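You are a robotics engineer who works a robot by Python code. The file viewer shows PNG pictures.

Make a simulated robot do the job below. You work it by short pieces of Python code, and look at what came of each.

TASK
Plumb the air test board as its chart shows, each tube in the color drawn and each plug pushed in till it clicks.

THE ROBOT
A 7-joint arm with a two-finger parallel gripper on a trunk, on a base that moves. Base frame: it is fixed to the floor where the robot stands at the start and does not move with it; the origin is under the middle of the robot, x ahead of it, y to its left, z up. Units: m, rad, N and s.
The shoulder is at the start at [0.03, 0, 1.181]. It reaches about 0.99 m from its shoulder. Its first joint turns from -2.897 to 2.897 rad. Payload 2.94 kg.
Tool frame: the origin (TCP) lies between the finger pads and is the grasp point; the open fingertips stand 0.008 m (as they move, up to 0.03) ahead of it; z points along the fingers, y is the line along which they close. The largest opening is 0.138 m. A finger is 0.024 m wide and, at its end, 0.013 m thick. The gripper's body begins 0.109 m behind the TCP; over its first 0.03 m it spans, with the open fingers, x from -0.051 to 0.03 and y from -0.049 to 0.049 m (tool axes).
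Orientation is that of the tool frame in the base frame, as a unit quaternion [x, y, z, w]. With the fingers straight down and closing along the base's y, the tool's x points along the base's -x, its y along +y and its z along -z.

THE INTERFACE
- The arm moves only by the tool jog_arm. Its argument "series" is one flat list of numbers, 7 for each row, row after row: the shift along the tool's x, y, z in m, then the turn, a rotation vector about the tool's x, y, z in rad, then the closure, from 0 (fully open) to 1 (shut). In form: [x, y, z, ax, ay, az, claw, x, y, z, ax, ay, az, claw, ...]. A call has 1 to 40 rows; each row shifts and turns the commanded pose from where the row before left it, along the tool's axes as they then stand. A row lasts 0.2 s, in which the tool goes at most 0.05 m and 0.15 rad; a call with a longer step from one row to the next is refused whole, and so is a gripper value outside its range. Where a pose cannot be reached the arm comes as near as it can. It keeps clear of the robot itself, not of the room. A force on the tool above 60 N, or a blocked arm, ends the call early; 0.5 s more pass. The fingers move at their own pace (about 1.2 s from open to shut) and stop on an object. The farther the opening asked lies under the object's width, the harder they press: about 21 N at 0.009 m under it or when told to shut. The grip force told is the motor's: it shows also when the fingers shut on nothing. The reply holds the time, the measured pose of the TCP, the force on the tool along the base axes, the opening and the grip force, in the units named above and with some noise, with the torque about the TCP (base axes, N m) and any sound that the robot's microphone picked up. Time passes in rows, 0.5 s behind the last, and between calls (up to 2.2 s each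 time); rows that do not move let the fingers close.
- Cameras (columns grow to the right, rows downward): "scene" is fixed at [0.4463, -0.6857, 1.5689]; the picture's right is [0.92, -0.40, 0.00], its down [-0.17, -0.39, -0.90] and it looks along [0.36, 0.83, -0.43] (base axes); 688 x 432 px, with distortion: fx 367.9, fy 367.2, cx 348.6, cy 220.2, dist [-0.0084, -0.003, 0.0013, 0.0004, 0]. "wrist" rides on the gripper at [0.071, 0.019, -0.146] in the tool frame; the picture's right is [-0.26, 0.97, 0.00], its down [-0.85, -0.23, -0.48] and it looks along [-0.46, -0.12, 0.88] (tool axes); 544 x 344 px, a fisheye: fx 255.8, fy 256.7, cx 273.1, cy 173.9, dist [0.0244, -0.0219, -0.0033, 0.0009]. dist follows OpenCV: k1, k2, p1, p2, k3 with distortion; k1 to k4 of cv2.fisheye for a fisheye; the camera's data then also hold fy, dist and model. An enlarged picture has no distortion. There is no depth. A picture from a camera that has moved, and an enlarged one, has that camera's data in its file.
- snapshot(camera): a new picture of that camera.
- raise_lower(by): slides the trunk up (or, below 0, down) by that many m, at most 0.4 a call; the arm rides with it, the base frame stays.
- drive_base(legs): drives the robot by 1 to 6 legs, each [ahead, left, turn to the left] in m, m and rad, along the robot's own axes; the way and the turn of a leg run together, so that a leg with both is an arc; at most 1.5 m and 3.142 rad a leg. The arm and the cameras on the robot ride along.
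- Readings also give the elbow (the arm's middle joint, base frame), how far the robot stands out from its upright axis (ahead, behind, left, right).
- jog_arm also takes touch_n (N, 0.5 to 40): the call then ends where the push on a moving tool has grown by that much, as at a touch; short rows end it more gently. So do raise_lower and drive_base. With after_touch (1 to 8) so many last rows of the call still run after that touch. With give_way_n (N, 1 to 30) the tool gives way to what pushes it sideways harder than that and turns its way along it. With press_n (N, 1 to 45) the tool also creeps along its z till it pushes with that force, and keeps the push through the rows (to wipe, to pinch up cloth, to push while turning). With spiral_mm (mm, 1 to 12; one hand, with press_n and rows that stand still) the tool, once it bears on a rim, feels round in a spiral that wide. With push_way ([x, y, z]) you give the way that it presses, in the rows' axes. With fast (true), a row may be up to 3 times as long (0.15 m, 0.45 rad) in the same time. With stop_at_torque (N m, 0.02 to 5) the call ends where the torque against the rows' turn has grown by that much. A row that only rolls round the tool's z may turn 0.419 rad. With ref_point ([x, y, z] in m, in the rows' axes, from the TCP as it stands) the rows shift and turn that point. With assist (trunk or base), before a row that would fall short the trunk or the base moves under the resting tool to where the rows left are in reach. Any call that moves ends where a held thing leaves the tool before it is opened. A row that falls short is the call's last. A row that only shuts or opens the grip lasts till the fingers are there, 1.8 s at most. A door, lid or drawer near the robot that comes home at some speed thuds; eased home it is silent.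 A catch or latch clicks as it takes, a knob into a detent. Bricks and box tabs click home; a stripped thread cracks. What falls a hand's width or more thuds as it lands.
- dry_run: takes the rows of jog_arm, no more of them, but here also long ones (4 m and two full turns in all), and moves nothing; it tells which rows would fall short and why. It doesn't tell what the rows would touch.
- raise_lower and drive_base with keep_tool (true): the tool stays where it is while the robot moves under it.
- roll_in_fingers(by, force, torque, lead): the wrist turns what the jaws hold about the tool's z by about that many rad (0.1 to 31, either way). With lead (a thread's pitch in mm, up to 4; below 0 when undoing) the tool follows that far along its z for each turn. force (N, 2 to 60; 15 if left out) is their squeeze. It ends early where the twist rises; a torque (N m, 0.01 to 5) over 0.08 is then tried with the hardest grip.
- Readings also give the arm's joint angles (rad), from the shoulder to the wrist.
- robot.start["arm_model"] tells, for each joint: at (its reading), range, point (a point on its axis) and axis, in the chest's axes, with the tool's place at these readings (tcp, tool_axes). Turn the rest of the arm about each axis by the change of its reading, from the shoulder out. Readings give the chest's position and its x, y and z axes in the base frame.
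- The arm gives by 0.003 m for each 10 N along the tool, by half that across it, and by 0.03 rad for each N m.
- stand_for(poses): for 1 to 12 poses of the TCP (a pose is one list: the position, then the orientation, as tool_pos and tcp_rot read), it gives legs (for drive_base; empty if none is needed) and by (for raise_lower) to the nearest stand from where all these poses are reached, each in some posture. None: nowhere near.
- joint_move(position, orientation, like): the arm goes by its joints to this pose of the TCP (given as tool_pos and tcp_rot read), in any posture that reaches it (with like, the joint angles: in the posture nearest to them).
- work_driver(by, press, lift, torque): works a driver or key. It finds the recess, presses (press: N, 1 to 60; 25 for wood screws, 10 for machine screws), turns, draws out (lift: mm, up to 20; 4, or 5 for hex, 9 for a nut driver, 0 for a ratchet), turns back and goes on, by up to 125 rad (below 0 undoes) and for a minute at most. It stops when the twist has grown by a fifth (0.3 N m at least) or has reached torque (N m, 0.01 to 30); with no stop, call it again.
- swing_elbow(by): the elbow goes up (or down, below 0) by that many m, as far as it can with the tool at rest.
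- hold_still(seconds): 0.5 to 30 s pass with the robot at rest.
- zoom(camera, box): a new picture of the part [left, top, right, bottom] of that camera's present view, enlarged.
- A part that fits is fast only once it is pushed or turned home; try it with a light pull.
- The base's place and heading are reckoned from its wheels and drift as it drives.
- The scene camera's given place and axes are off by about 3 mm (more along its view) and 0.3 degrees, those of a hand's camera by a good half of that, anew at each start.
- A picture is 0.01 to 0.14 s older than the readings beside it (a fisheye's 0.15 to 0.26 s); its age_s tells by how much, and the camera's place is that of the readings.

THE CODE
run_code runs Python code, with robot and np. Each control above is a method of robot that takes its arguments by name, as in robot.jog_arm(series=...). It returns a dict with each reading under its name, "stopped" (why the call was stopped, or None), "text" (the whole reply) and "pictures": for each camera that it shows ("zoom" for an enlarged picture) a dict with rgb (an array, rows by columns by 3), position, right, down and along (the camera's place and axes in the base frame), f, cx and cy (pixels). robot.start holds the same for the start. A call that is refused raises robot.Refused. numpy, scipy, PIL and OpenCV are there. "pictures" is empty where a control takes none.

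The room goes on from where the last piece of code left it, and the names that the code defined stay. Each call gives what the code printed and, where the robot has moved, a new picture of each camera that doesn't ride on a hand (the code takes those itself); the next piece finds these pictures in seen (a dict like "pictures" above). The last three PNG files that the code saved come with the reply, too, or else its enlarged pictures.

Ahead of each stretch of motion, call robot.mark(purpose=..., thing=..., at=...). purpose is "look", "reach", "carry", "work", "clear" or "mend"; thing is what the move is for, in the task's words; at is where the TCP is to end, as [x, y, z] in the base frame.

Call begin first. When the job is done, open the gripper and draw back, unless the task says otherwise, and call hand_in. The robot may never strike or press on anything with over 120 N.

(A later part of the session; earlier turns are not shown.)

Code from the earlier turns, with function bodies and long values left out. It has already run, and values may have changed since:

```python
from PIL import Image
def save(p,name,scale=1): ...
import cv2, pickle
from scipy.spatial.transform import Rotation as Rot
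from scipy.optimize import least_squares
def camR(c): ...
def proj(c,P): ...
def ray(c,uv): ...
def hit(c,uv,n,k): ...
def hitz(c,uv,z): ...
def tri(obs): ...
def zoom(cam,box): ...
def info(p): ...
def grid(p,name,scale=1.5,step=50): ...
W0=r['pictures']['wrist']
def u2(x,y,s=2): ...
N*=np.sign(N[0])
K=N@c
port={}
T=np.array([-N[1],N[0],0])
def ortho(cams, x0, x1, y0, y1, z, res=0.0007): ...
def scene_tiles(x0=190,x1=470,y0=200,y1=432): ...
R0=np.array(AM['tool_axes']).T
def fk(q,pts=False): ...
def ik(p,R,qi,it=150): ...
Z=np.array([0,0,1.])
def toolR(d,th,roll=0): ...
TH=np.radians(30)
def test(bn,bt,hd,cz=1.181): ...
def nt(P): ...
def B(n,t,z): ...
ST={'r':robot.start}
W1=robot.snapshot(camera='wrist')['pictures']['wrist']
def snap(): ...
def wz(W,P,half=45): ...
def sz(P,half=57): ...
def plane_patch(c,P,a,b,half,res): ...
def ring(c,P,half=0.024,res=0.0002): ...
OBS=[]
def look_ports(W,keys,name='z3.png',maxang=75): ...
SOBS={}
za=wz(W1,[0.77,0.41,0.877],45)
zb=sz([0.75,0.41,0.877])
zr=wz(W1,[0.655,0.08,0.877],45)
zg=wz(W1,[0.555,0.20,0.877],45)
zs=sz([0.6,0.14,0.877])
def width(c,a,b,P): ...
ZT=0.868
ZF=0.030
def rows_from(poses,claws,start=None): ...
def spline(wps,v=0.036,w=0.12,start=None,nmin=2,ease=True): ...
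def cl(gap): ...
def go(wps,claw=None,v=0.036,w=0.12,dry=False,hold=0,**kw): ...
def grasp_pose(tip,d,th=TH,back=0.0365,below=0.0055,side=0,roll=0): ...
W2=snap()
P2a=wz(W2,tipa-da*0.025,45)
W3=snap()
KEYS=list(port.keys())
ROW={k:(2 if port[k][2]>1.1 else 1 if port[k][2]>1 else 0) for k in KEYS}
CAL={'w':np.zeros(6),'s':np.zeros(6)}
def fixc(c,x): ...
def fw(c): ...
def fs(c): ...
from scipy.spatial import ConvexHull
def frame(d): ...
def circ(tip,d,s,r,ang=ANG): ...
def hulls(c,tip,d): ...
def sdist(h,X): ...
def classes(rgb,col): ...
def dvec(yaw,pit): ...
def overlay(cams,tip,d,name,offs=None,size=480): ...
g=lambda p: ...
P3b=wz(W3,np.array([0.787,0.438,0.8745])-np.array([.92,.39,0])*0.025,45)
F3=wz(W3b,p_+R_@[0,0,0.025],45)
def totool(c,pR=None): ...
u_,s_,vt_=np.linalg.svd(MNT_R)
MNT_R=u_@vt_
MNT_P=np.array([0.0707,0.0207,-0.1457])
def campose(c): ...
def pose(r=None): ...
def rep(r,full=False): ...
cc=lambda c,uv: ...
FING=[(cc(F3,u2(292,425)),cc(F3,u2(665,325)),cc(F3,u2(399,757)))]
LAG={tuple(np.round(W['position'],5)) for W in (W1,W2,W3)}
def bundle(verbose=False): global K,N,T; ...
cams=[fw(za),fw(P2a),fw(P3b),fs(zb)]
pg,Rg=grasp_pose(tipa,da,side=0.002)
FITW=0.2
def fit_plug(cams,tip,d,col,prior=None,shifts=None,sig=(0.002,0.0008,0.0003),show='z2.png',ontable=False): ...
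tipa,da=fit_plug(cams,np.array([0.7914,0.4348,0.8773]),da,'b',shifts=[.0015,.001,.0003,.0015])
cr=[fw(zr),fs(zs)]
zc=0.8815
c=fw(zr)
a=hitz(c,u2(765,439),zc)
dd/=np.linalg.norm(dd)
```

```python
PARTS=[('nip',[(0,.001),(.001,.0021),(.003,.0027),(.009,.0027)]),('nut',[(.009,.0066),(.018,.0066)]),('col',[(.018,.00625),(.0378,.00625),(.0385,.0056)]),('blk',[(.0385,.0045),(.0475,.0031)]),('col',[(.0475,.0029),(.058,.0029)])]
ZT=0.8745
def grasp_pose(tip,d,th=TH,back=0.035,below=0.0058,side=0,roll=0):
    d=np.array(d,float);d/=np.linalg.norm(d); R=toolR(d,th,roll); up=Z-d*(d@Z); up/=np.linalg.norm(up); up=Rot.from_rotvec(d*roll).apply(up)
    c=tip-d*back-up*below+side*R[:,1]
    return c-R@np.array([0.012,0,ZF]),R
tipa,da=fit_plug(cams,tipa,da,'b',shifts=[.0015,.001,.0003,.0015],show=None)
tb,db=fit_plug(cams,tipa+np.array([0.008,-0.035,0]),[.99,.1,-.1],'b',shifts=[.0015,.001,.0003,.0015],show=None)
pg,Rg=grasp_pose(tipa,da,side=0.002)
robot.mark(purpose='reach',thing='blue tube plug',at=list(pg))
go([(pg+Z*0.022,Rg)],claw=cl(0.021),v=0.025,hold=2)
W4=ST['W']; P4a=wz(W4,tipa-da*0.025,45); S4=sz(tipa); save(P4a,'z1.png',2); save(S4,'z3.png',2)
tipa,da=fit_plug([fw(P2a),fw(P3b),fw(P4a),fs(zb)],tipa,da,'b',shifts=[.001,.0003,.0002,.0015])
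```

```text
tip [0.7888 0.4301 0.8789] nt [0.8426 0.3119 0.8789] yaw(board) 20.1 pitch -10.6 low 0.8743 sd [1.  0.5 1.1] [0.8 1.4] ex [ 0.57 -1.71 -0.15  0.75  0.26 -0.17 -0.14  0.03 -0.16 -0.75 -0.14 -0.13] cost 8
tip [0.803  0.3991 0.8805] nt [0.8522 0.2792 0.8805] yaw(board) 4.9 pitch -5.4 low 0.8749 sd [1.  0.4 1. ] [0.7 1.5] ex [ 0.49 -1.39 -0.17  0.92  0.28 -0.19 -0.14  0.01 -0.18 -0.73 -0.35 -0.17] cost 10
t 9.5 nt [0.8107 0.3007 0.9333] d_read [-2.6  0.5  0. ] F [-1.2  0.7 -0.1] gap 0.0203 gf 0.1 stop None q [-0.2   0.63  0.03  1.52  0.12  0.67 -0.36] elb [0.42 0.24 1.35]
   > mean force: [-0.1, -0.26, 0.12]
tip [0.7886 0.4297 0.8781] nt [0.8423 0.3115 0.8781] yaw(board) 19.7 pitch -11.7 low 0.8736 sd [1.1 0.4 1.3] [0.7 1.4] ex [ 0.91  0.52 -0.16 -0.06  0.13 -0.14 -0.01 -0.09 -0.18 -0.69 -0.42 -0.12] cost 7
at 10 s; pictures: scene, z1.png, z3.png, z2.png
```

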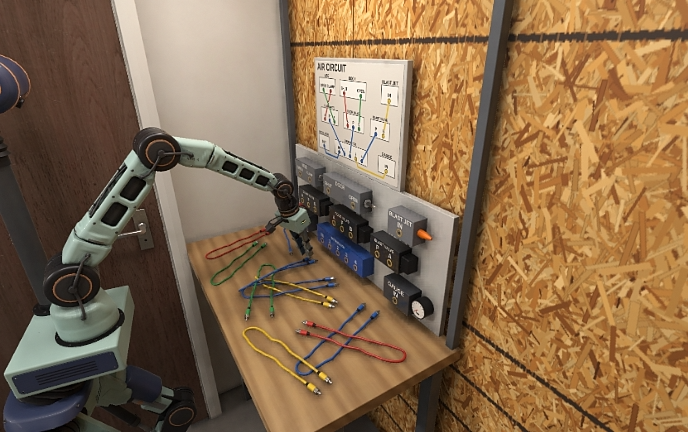

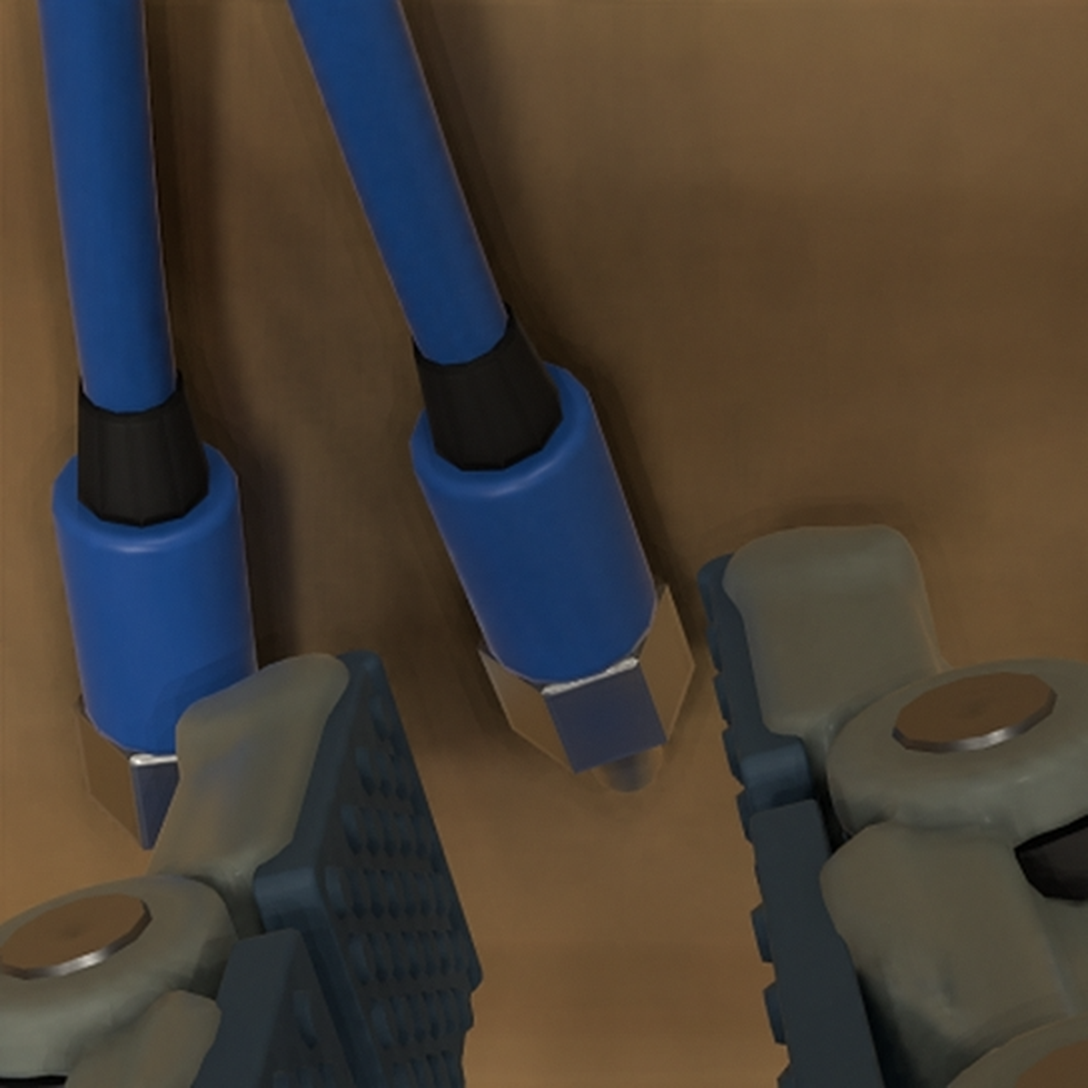

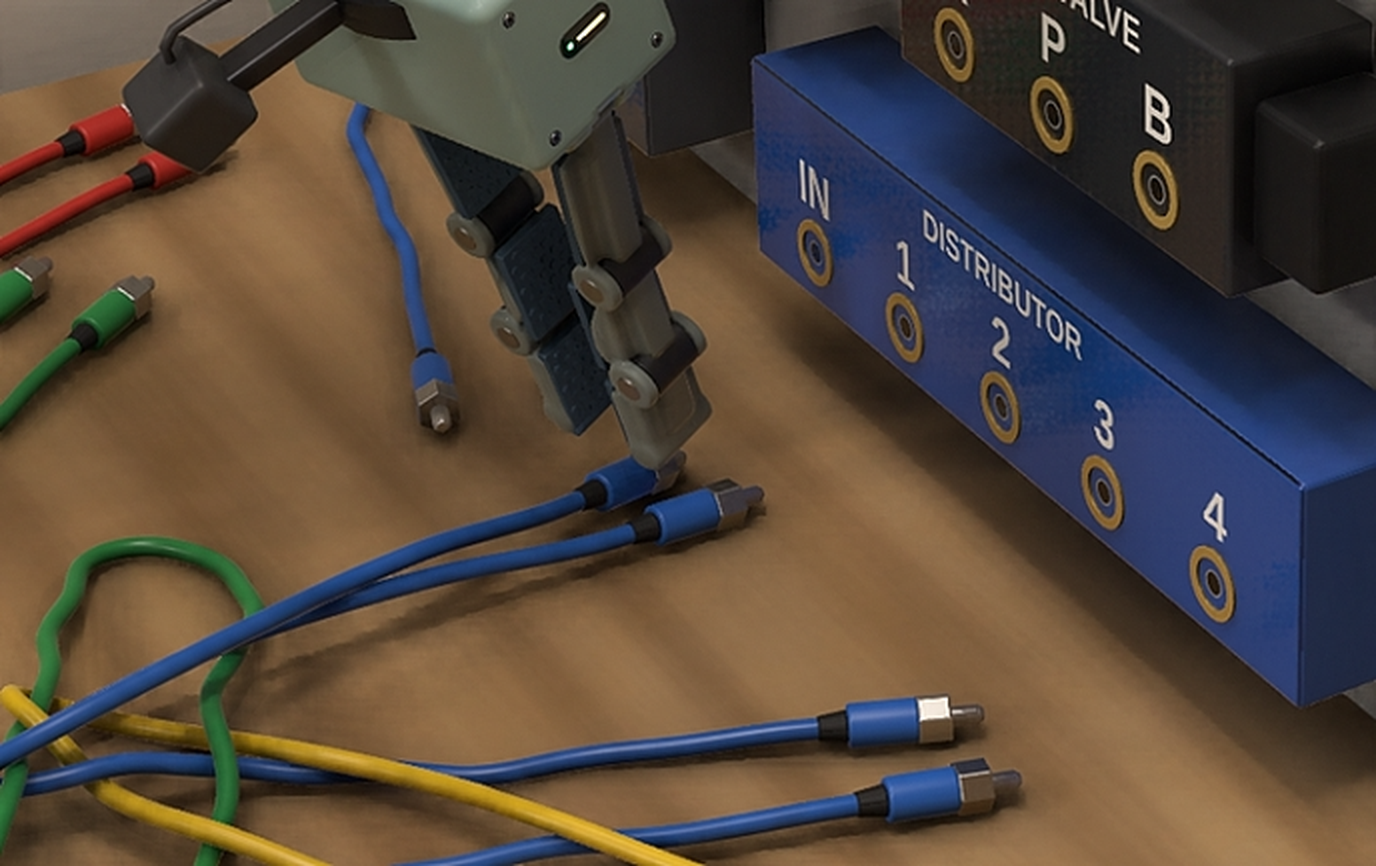

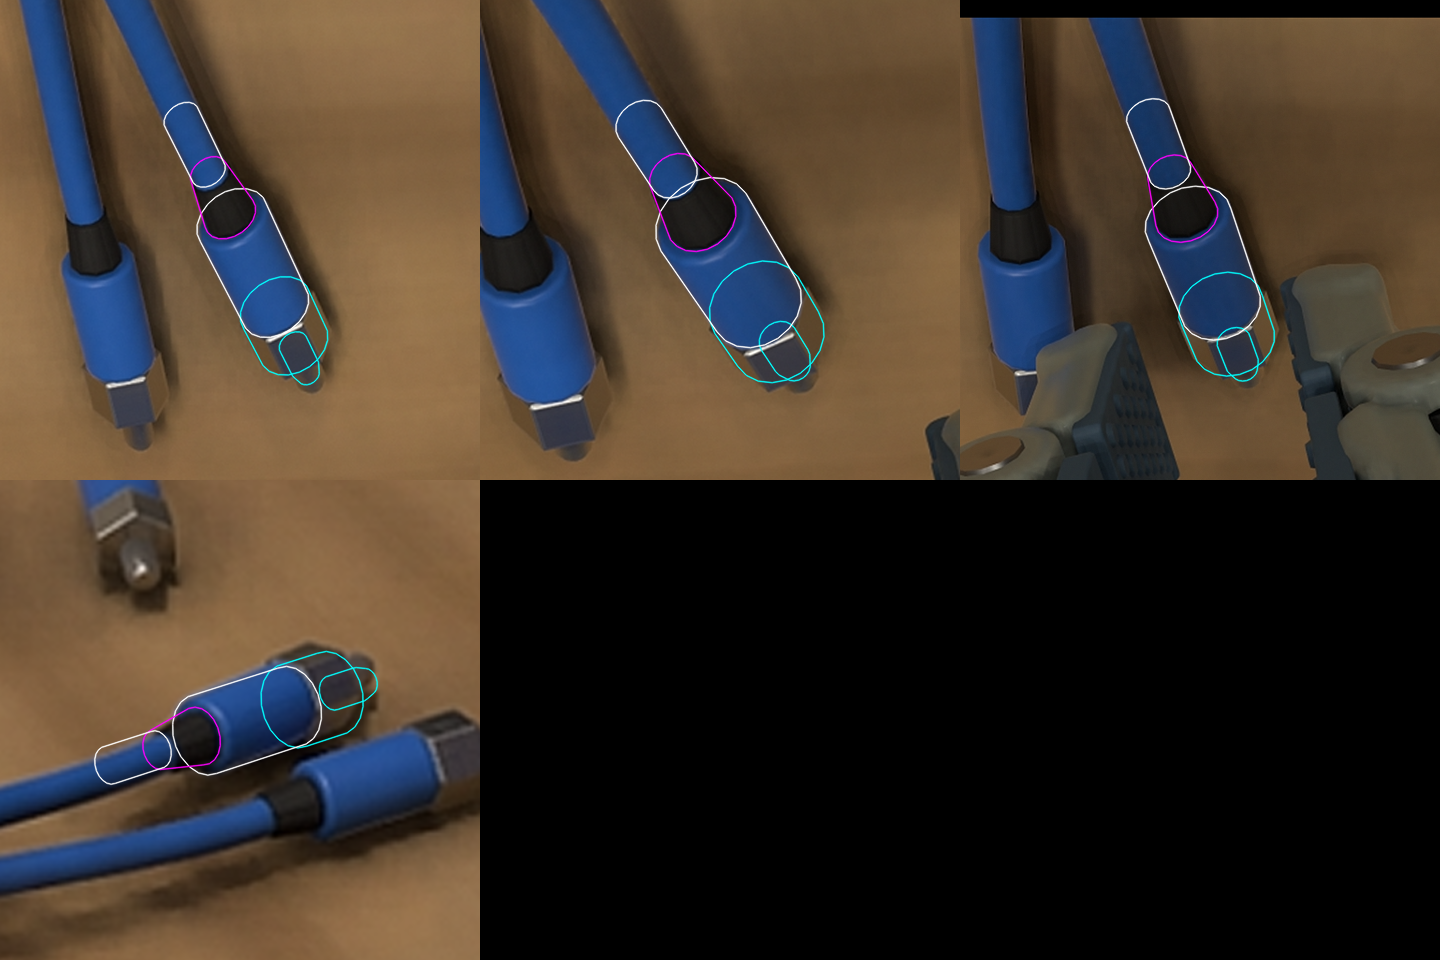

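```python
DIM=dict(nip=.009,nut=.018,sl=.0385,boot=.0475,rn=.0027,rh=.0070,rs=.00625,rb1=.0045,rb2=.0031)
A32=np.linspace(0,2*np.pi,32,endpoint=False)
def body_parts():
    D=DIM; rg=lambda s,r,a=A32:np.c_[np.full(len(a),s),r*np.cos(a),r*np.sin(a)]
    hx=np.arange(6)*np.pi/3; rn=D['rn']
    return [('nip',np.vstack([rg(0,.0009),rg(.0006,rn*.68),rg(.0015,rn*.92),rg(.0025,rn),rg(D['nip'],rn)])),('nut',np.vstack([rg(D['nip'],D['rh'],hx),rg(D['nut'],D['rh'],hx)])),
      ('sl',np.vstack([rg(D['nut'],D['rs']),rg(D['sl']-.0008,D['rs']),rg(D['sl'],D['rs']-.0007)])),('boot',np.vstack([rg(D['sl'],D['rb1']),rg(D['boot'],D['rb2'])])),('tube',np.vstack([rg(D['boot'],.0029),rg(.075,.0032)]))]
def b2w(Pb,tip,d,roll=0):
    d,a,b=frame(d); c,s=np.cos(roll),np.sin(roll); a,b=c*a+s*b,-s*a+c*b
    return tip-Pb[:,:1]*d+Pb[:,1:2]*a+Pb[:,2:3]*b
def hand_boxes(g):
    L=[]
    for s in(1,-1):
        for lo,hi in [((-.0125,g/2-.0006,-.003),(.0125,g/2+.013,.0305)),((-.016,g/2+.002,-.013),(.016,g/2+.022,.008)),((-.0135,g/2-.0006,-.045),(.0135,g/2+.02,-.003)),((-.017,g/2+.001,-.11),(.017,g/2+.035,-.035))]:
            lo,hi=np.array(lo),np.array(hi)
            if s<0: lo[1],hi[1]=-hi[1],-lo[1]
            L.append((lo,hi))
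    L.append((np.array([-.051,-.05,-.30]),np.array([.033,.05,-.109]))); return L
def occluded(c,P):
    if 'hand' not in c: return np.zeros(len(P),bool)
    p,R,g=c['hand']; o=R.T@(c['position']-p); Q=(P-p)@R; v=Q-o; v[np.abs(v)<1e-9]=1e-9; out=np.zeros(len(P),bool)
    for lo,hi in hand_boxes(g):
        t1,t2=(lo-o)/v,(hi-o)/v; tn=np.minimum(t1,t2).max(1); tf=np.maximum(t1,t2).min(1); out|=(tn<tf)&(tn<1)&(tf>0)
    return out
def samples(c,tip,d,roll,step=0.0006):
    sc=(tip-c['position'])@d; pxm=np.linalg.norm(proj(c,tip-d*.025+0.001*np.array(c['right']))-proj(c,tip-d*.025))*1000
    BP=sorted(body_parts(),key=lambda a:-abs((a[1][:,0].min()+a[1][:,0].max())/2-sc)); HH=[]
    for n,Pb in BP:
        uv=proj(c,b2w(Pb,tip,d,roll)); iv=ConvexHull(uv).vertices; HH.append((n,Pb,uv,iv))
    S=[];NN=[];NM=[]
    for j,(n,Pb,uv,iv) in enumerate(HH):
        E=[(iv[i],iv[(i+1)%len(iv)]) for i in range(len(iv))]
        if n=='tube': E=[(a,b) for a,b in E if Pb[a,0]<.05 and Pb[b,0]<.05]
        if n=='nut':
            Pw=b2w(Pb,tip,d,roll); ce=Pw.mean(0); Es={tuple(sorted(e)) for e in E}
            for i in range(6):
                k=(i+1)%6; fc=Pw[[i,k,i+6,k+6]].mean(0); v=c['position']-fc
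                if (fc-ce)@v/np.linalg.norm(fc-ce)/np.linalg.norm(v)>0.15: Es|={tuple(sorted(e)) for e in [(i,i+6),(k,k+6),(i,k),(i+6,k+6)]}
            E=list(Es)
        acc=0;s_=[];n_=[]
        for a,b in E:
            e=uv[b]-uv[a]; L=np.linalg.norm(e)/pxm
            if L<1e-9: continue
            ts=np.arange(step/2-acc if acc<=step/2 else 1.5*step-acc,L,step)/L; acc=(acc+L)%step
            for t in ts: s_.append(Pb[a]*(1-t)+Pb[b]*t); n_.append(np.array([e[1],-e[0]])/np.linalg.norm(e))
        if not s_: continue
        s_=np.array(s_);n_=np.array(n_); Pw=b2w(s_,tip,d,roll); X=proj(c,Pw); ok=~occluded(c,Pw)
        for (_,_,uv2,iv2) in HH[j+1:]: ok&=sdist(uv2[iv2],X)>0.0002*pxm
        h,w=c['rgb'].shape[:2]; ok&=(X[:,0]>3)&(X[:,1]>3)&(X[:,0]<w-4)&(X[:,1]<h-4)
        S.append(s_[ok]);NN.append(n_[ok]);NM+=[n]*ok.sum()
    return np.vstack(S),np.vstack(NN),np.array(NM),pxm
def profiles(c,X,Nn,pxm,rng):
    if '_im' not in c: c['_im']=np.sqrt(cv2.GaussianBlur(np.asarray(c['rgb']).astype(np.float32),(0,0),max(0.7,0.00015*pxm))+4)
    st=max(0.25,0.00004*pxm); ts=np.arange(-int(rng*pxm/st)-3,int(rng*pxm/st)+4)*st; Tn=np.c_[-Nn[:,1],Nn[:,0]]; h=max(0.8,0.00015*pxm); G=0
    for k in(-1,0,1):
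        U=X[:,None]+ts[None,:,None]*Nn[:,None]+k*0.0003*pxm*Tn[:,None]
        f=lambda U:cv2.remap(c['_im'],U[...,0].astype(np.float32),U[...,1].astype(np.float32),cv2.INTER_LINEAR,borderMode=cv2.BORDER_REPLICATE)
        G=G+(f(U+h*Nn[:,None])-f(U-h*Nn[:,None]))/3
    m=G.mean(2,keepdims=True); return ts,np.sqrt((m[...,0]**2)*1.5+((G-m)**2).sum(2)*4)
def efit(cams,tip,d,shifts=None,prior=None,ontable=False,show='z2.png',roll=None,rngs=(.0016,.0012,.0009,.0006,.0005,.0004),quiet=False):
    d=np.array(d,float); d/=np.linalg.norm(d); shifts=shifts or [0.0003 if c['position'][2]<1.5 else 0.001 for c in cams]
    def unpack(x): d=dvec(x[3],x[4]); return x[:3]+d*0.025,d,x[5]
    def run(x,rngs):
        for rng in rngs:
            tip,d,rl=unpack(x); D=[]; score=0
            for j,c in enumerate(cams):
                Sb,Nn,NM,pxm=samples(c,tip,d,rl)
                if len(Sb)<3: D.append((c,Sb,Nn,np.zeros((0,2)),np.zeros(0),pxm,NM)); continue
                X=proj(c,b2w(Sb,tip,d,rl))+x[6+2*j:8+2*j]*pxm; ts,G=profiles(c,X,Nn,pxm,rng)
                pk=np.zeros_like(G,bool); pk[:,1:-1]=(G[:,1:-1]>=G[:,:-2])&(G[:,1:-1]>G[:,2:])
                Sc=np.sqrt(G)*pk*np.exp(-0.5*(ts/(rng*pxm*0.7))**2); i=Sc.argmax(1); gs=G[np.arange(len(i)),i]*(Sc.max(1)>0)
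                w=np.clip((gs-0.25)/0.8,0,1); score+=(w*np.exp(-0.5*(ts[i]/(0.00025*pxm))**2)).sum()
                D.append((c,Sb,Nn,X+ts[i][:,None]*Nn,w,pxm,NM))
            sg=max(0.00015,rng*0.3)
            def raw(x):
                tip,d,rl=unpack(x); return [((proj(c,b2w(Sb,tip,d,rl))+x[6+2*j:8+2*j]*pxm-Y)*Nn).sum(1)/pxm if len(Sb)>=3 else np.zeros(0) for j,(c,Sb,Nn,Y,w,pxm,NM) in enumerate(D)]
            def res(x):
                tip,d,rl=unpack(x); r=[]
                for j,e in enumerate(raw(x)):
                    r+=[np.sign(e)*np.sqrt(D[j][4]*np.log1p((e/sg)**2))*sg/(0.00045+0.8/D[j][5]),x[6+2*j:8+2*j]/shifts[j]]
                if ontable: r.append([(min((tip-d*.009)[2],(tip-d*.0385)[2])-0.0062-ZT)/0.0006])
                if prior: r.append(prior(tip,d))
                return np.concatenate(r)
            sol=least_squares(res,x,x_scale=np.r_[[.001]*3,.03,.03,.1,[.001]*(2*len(cams))],max_nfev=8); x=sol.x
        return x,score,sol,D,raw(x)
    x0=np.r_[tip-d*0.025,np.arctan2(d[1],d[0]),np.arcsin(d[2]),0,np.zeros(2*len(cams))]; best=None
    for rl in ([0,.26,.52,.79] if roll is None else [roll]):
        x0[5]=rl; o=run(x0.copy(),rngs)
        if best is None or o[1]>best[1]: best=o
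    x,score,sol,D,e=best; tip,d,rl=unpack(x); sd=np.sqrt(np.diag(np.linalg.pinv(sol.jac.T@sol.jac))); ST['fit']=(x,D,e)
    if not quiet: print('tip nt',nt(tip),'yaw %.1f pitch %.1f roll %.0f'%(np.degrees(np.arctan2(d@T,d@N)),np.degrees(x[4]),np.degrees(rl)),'low %.4f'%(min((tip-d*.009)[2],(tip-d*.0385)[2])-0.0062),'sd',(sd[:3]*1000).round(1),np.degrees(sd[3:5]).round(1),'sh',(x[6:]*1000).round(1),'score %.0f/%d'%(score,sum(len(a[1]) for a in D)))
    if show:
        ims=[];size=480
        for j,(c,Sb,Nn,Y,w,pxm,NM) in enumerate(D):
            off=x[6+2*j:8+2*j]*pxm; ce=proj(c,tip-d*.023)[0]+off; k=size/(0.062*pxm)
            M=np.array([[k,0,size/2-k*ce[0]],[0,k,size/2-k*ce[1]]]); im=cv2.warpAffine(np.asarray(c['rgb']).astype(np.uint8),M,(size,size),flags=cv2.INTER_CUBIC); im=(255*(im/255.)**0.75).astype(np.uint8)
            if len(Sb):
                for u in (proj(c,b2w(Sb,tip,d,rl))+off-ce)*k+size/2: cv2.circle(im,(int(u[0]*16),int(u[1]*16)),12,(255,255,255),-1,cv2.LINE_AA,4)
            ims.append(im)
        nc=3 if len(ims) in(3,5,6) else min(2,len(ims))
        while len(ims)%nc: ims.append(np.zeros_like(ims[0]))
        Image.fromarray(np.vstack([np.hstack(ims[i:i+nc]) for i in range(0,len(ims),nc)])).save(show)
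    return tip,d
def withhand(c,pR=None,g=None):
    p,R=pR or pose(); c=dict(c); c['hand']=(p,R,ST['r']['finger_gap'] if g is None else g); return c
import time; t0=time.time()
cams=[fw(P2a),fw(P3b),withhand(fw(P4a)),fs(zb)]
tipa,da=efit(cams,tipa,da,shifts=[.001,.0003,.0002,.0015]); print(time.time()-t0)
efit(cr,np.array([0.6484,0.106,0.8812]),[-.69,.72,0],shifts=[.001,.0015],show='z1.png')
```

```text
tip nt [0.8418 0.3119 0.8801] yaw 20.3 pitch -9.2 roll 55 low 0.8753 sd [0.6 0.3 0.8] [0.2 0.4] sh [ 1.2  0.8  0.   0.3 -0.1 -0.2 -0.3 -0.2] score 645/990
10.76637315750122
tip nt [0.6567 0.0109 0.8818] yaw 125.9 pitch 1.0 roll 31 low 0.8749 sd [1.1 0.9 1.5] [0.5 0.8] sh [ 0.1  0.2 -0.2  0.6] score 292/550
at 10 s; pictures: z2.png, z1.png
```

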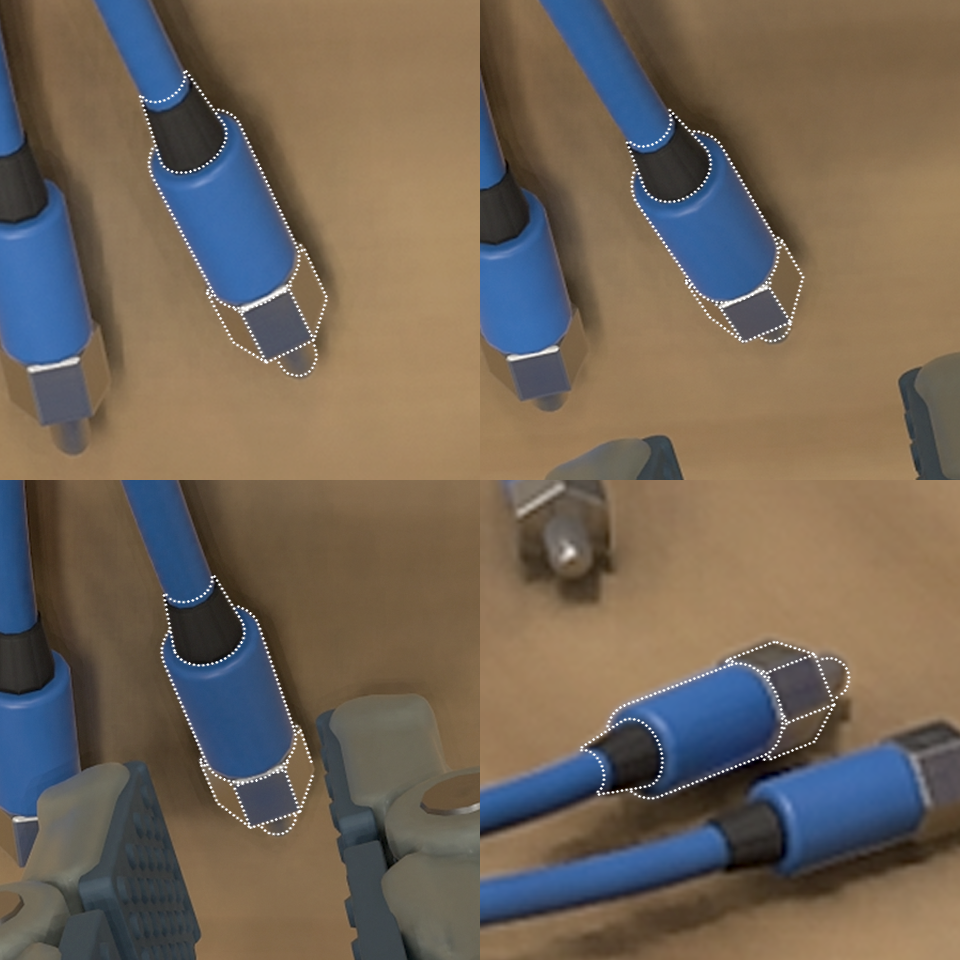

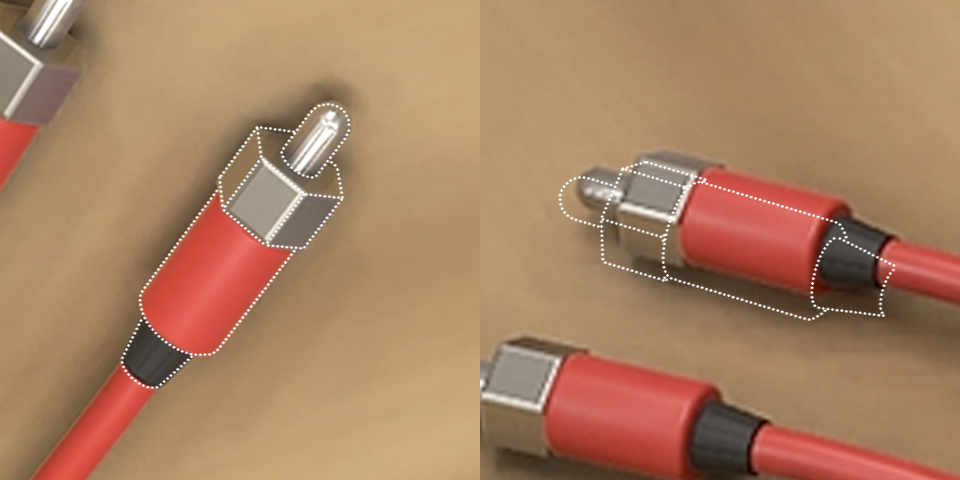

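```python
FITS={}
def totscore():
    s=0
    for k,(cs,t_,d_,rl,sh) in FITS.items():
        t2,d2=efit(cs,t_,d_,shifts=sh,roll=rl,rngs=(.0008,.0005,.0004,.0003),show=None,quiet=True); x,D,e=ST['fit']
        s+=sum((a[4]*np.exp(-0.5*(b/0.00015)**2)).sum() for a,b in zip(D,e))/sum(len(b) for b in e)
    return s
FITS['a']=(cams[:3],tipa,da,np.radians(55),[.002,.002,.002])
FITS['r']=(cr[:1],B(.6567,.0109,.8818),dvec(np.radians(125.9+8.29),0.01),np.radians(31),[.002])
base=totscore(); print(base)
for grp,st in [(('boot',),-.0007),(('nip','nut','sl','boot'),.0005),(('sl','boot'),-.0004),(('nut','sl','boot'),.0004),(('rs',),-.00012),(('rh',),-.00015),(('rb1',),-.00012),(('rn',),-.00012)]:
    for sgn in(1,-1):
        imp=False
        for it in range(3):
            for k in grp: DIM[k]+=sgn*st
            s=totscore()
            if s>base+0.002: base=s; imp=True
            else:
                for k in grp: DIM[k]-=sgn*st
                break
        if imp: break
    print(grp,round(base,3))
print(DIM)
tipa,da=efit(cams,tipa,da,shifts=[.001,.0003,.0002,.0015],roll=np.radians(55))
```

```text
1.2405918042723874
('boot',) 1.273
('nip', 'nut', 'sl', 'boot') 1.285
('sl', 'boot') 1.456
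('nut', 'sl', 'boot') 1.456
('rs',) 1.487
('rh',) 1.487
('rb1',) 1.492
('rn',) 1.492
{'nip': 0.0095, 'nut': 0.0185, 'sl': 0.03780000000000001, 'boot': 0.04610000000000001, 'rn': 0.0027, 'rh': 0.007, 'rs': 0.00613, 'rb1': 0.004379999999999999, 'rb2': 0.0031}
tip nt [0.8404 0.3117 0.8821] yaw 20.6 pitch -8.2 roll 55 low 0.8772 sd [0.6 0.2 0.7] [0.2 0.3] sh [ 1.3  1.2  0.1  0.1 -0.1 -0.1  0.7  0.7] score 764/994
at 10 s; pictures: z2.png
```

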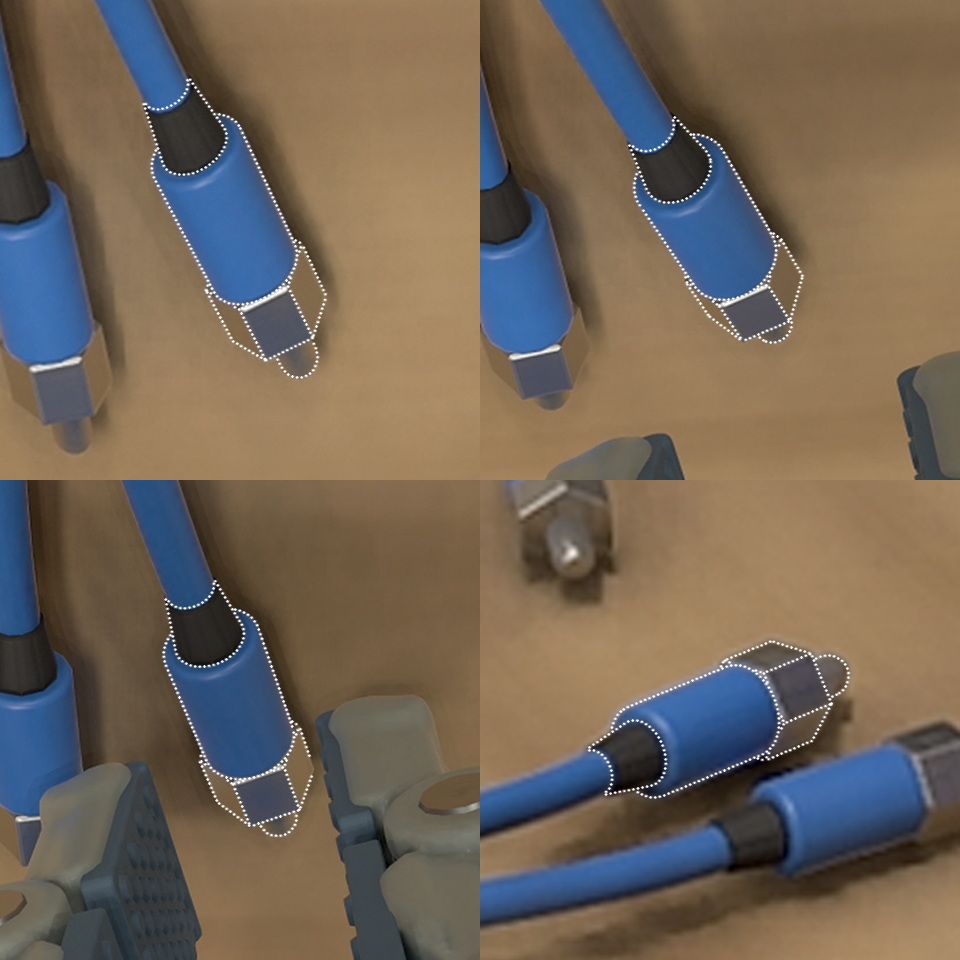

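```python
for k in DIM: DIM[k]*=1.012
tipa,da=efit(cams,tipa,da,shifts=[.001,.0003,.0002,.0015],roll=np.radians(55),show=None)
pg,Rg=grasp_pose(tipa,da,side=0.0027)
dh=np.r_[da[:2],0]/np.linalg.norm(da[:2])
print('corner z',(pg+Rg@[.012,0,ZF])[2])
robot.mark(purpose='reach',thing='blue tube plug',at=list(pg))
r=go([(pg+dh*0.013+Z*0.012,Rg),(pg+dh*0.012+Z*0.001,Rg),(pg,Rg)],v=0.005,touch_n=5,hold=1)
P5=withhand(fw(wz(ST['W'],tipa-da*0.025,45))); S5=withhand(fs(sz(tipa))); save(P5,'z1.png',2); save(S5,'z3.png',2)
p_,R_=pose(); print('err',R_.T@(pg-p_)*1000,Rot.from_matrix(R_.T@Rg).as_rotvec())
t5,d5=efit([P5],tipa,da,roll=np.radians(55))
```

```text
tip nt [0.8416 0.312  0.8808] yaw 20.5 pitch -8.5 roll 55 low 0.8759 sd [0.6 0.2 0.7] [0.2 0.3] sh [ 1.2  0.9  0.1  0.2 -0.1 -0.2 -0.2  0.1] score 765/1009
corner z 0.8802239616931024
t 11.9 nt [0.8068 0.3038 0.9139] d_read [-1.3 -0.2 -0.3] F [-0.1  0.8 -0.1] gap 0.0203 gf 0.3 stop None q [-0.19  0.63  0.05  1.6   0.13  0.56 -0.38] elb [0.41 0.24 1.35]
err [ 0.3797 -1.8728  1.323 ] [-0.0054 -0.0026  0.0016]
tip nt [0.8399 0.313  0.8834] yaw 21.0 pitch -8.5 roll 56 low 0.8785 sd [1.1 0.5 1.2] [0.4 0.7] sh [-0. -0.] score 184/228
at 12 s; pictures: scene, z1.png, z3.png, z2.png
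```

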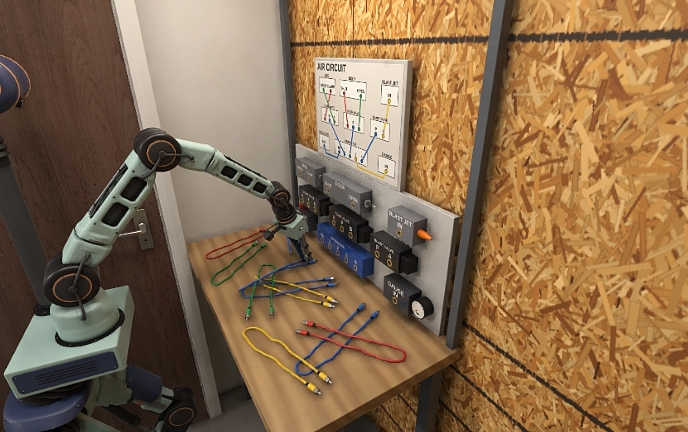

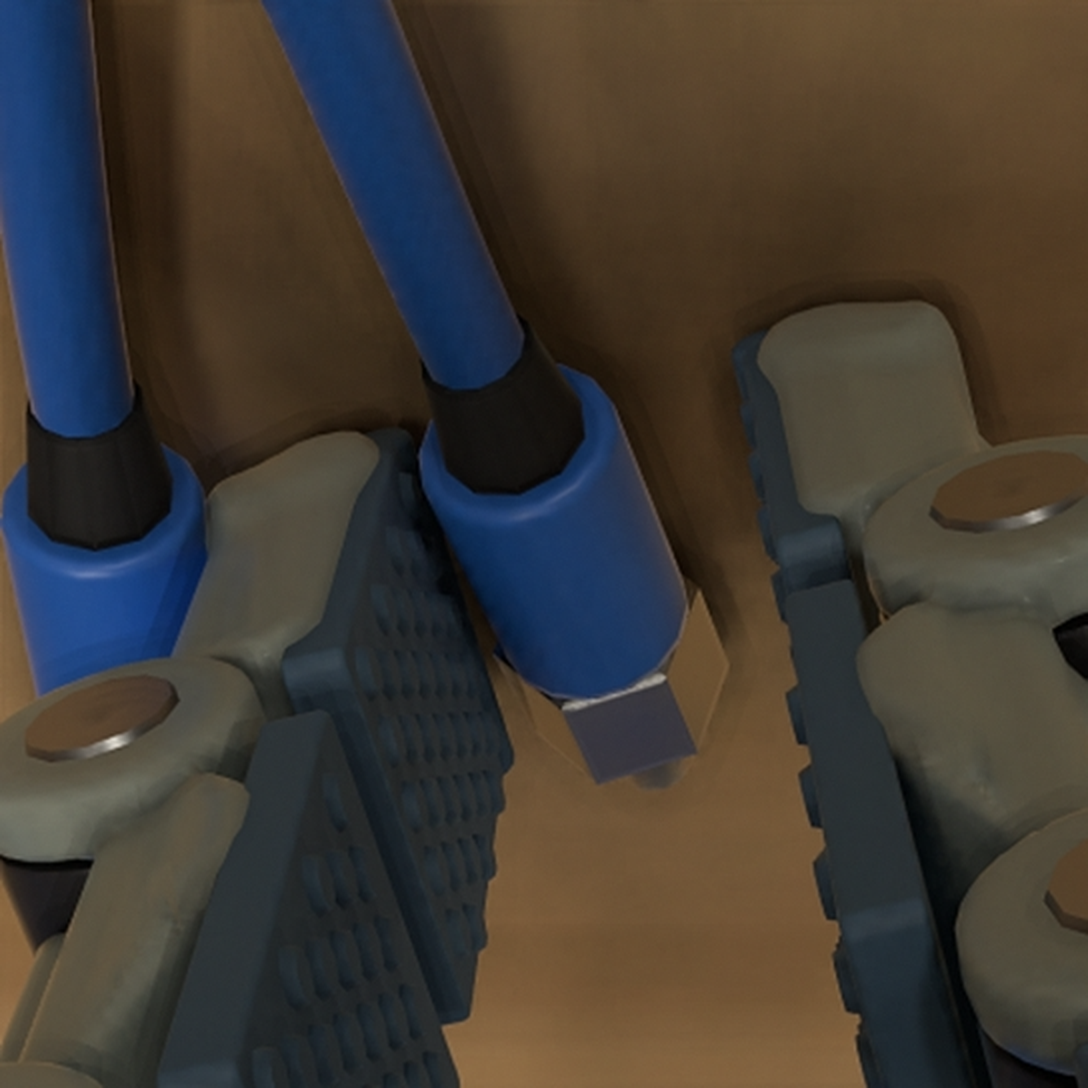

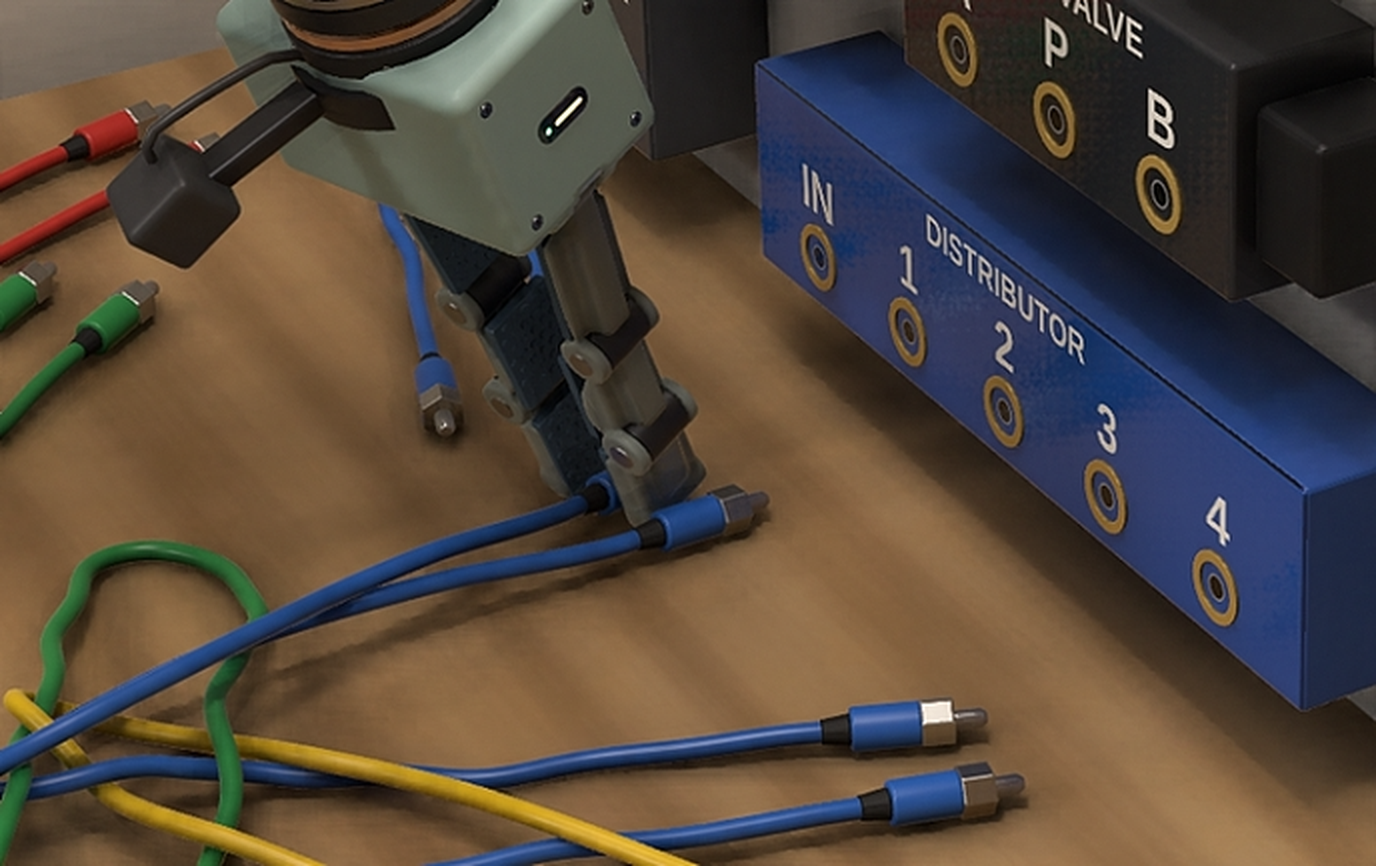

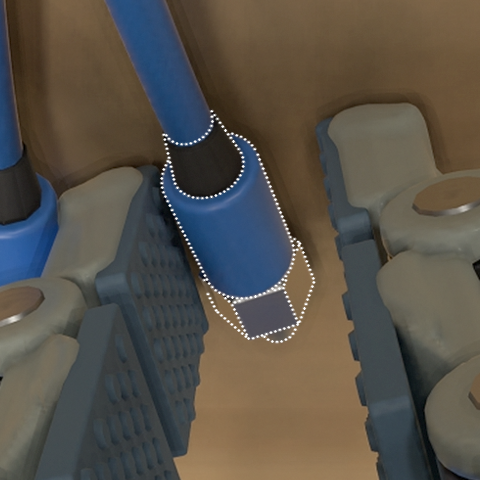

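```python
def jog(rows,**kw):
    ser=[float(x) for r in rows for x in r]; ST['claw']=ser[-1]; return rep(robot.jog_arm(series=ser,**kw))
jog([[0,-0.001,0.002,0,0,0,ST['claw']],[0,0,0,0,0,0,1.0]])
p_,R_=pose(); P6=withhand(fw(wz(ST['W'],tipa-da*0.025,45))); S6=withhand(fs(sz(tipa))); save(P6,'z1.png',2); save(S6,'z3.png',2)
def inhand_prior(p,R,sg=0.0003):
    return lambda tip,d: np.array([R[:,1]@(tip-d*.02-p)/sg,R[:,1]@(tip-d*.037-p)/sg])
t0_=tipa-R_[:,1]*(R_[:,1]@(tipa-p_))
t6,d6=efit([P6,S6],t0_,da,roll=np.radians(55),prior=inhand_prior(p_,R_),shifts=[.0001,.0007])
print('in tool',R_.T@(t6-p_),R_.T@d6, np.degrees(np.arctan2((R_.T@d6)[2],-(R_.T@d6)[0])))
```

```text
t 12.8 nt [0.8071 0.3044 0.9111] d_read [-1.  -0.   0.2] F [-0.8  0.1  1. ] gap 0.0141 gf 20.8 stop None q [-0.19  0.64  0.05  1.59  0.13  0.56 -0.38] elb [0.42 0.24 1.35]
tip nt [0.8366 0.3156 0.8835] yaw 21.5 pitch -10.2 roll 55 low 0.8789 sd [0.7 0.3 0.7] [0.5 0.8] sh [-0.   0.   0.1  0.1] score 121/207
in tool [-0.0193  0.0004  0.0371] [-0.8525  0.0195  0.5224] 31.49713120688405
at 13 s; pictures: scene, z1.png, z3.png, z2.png
```

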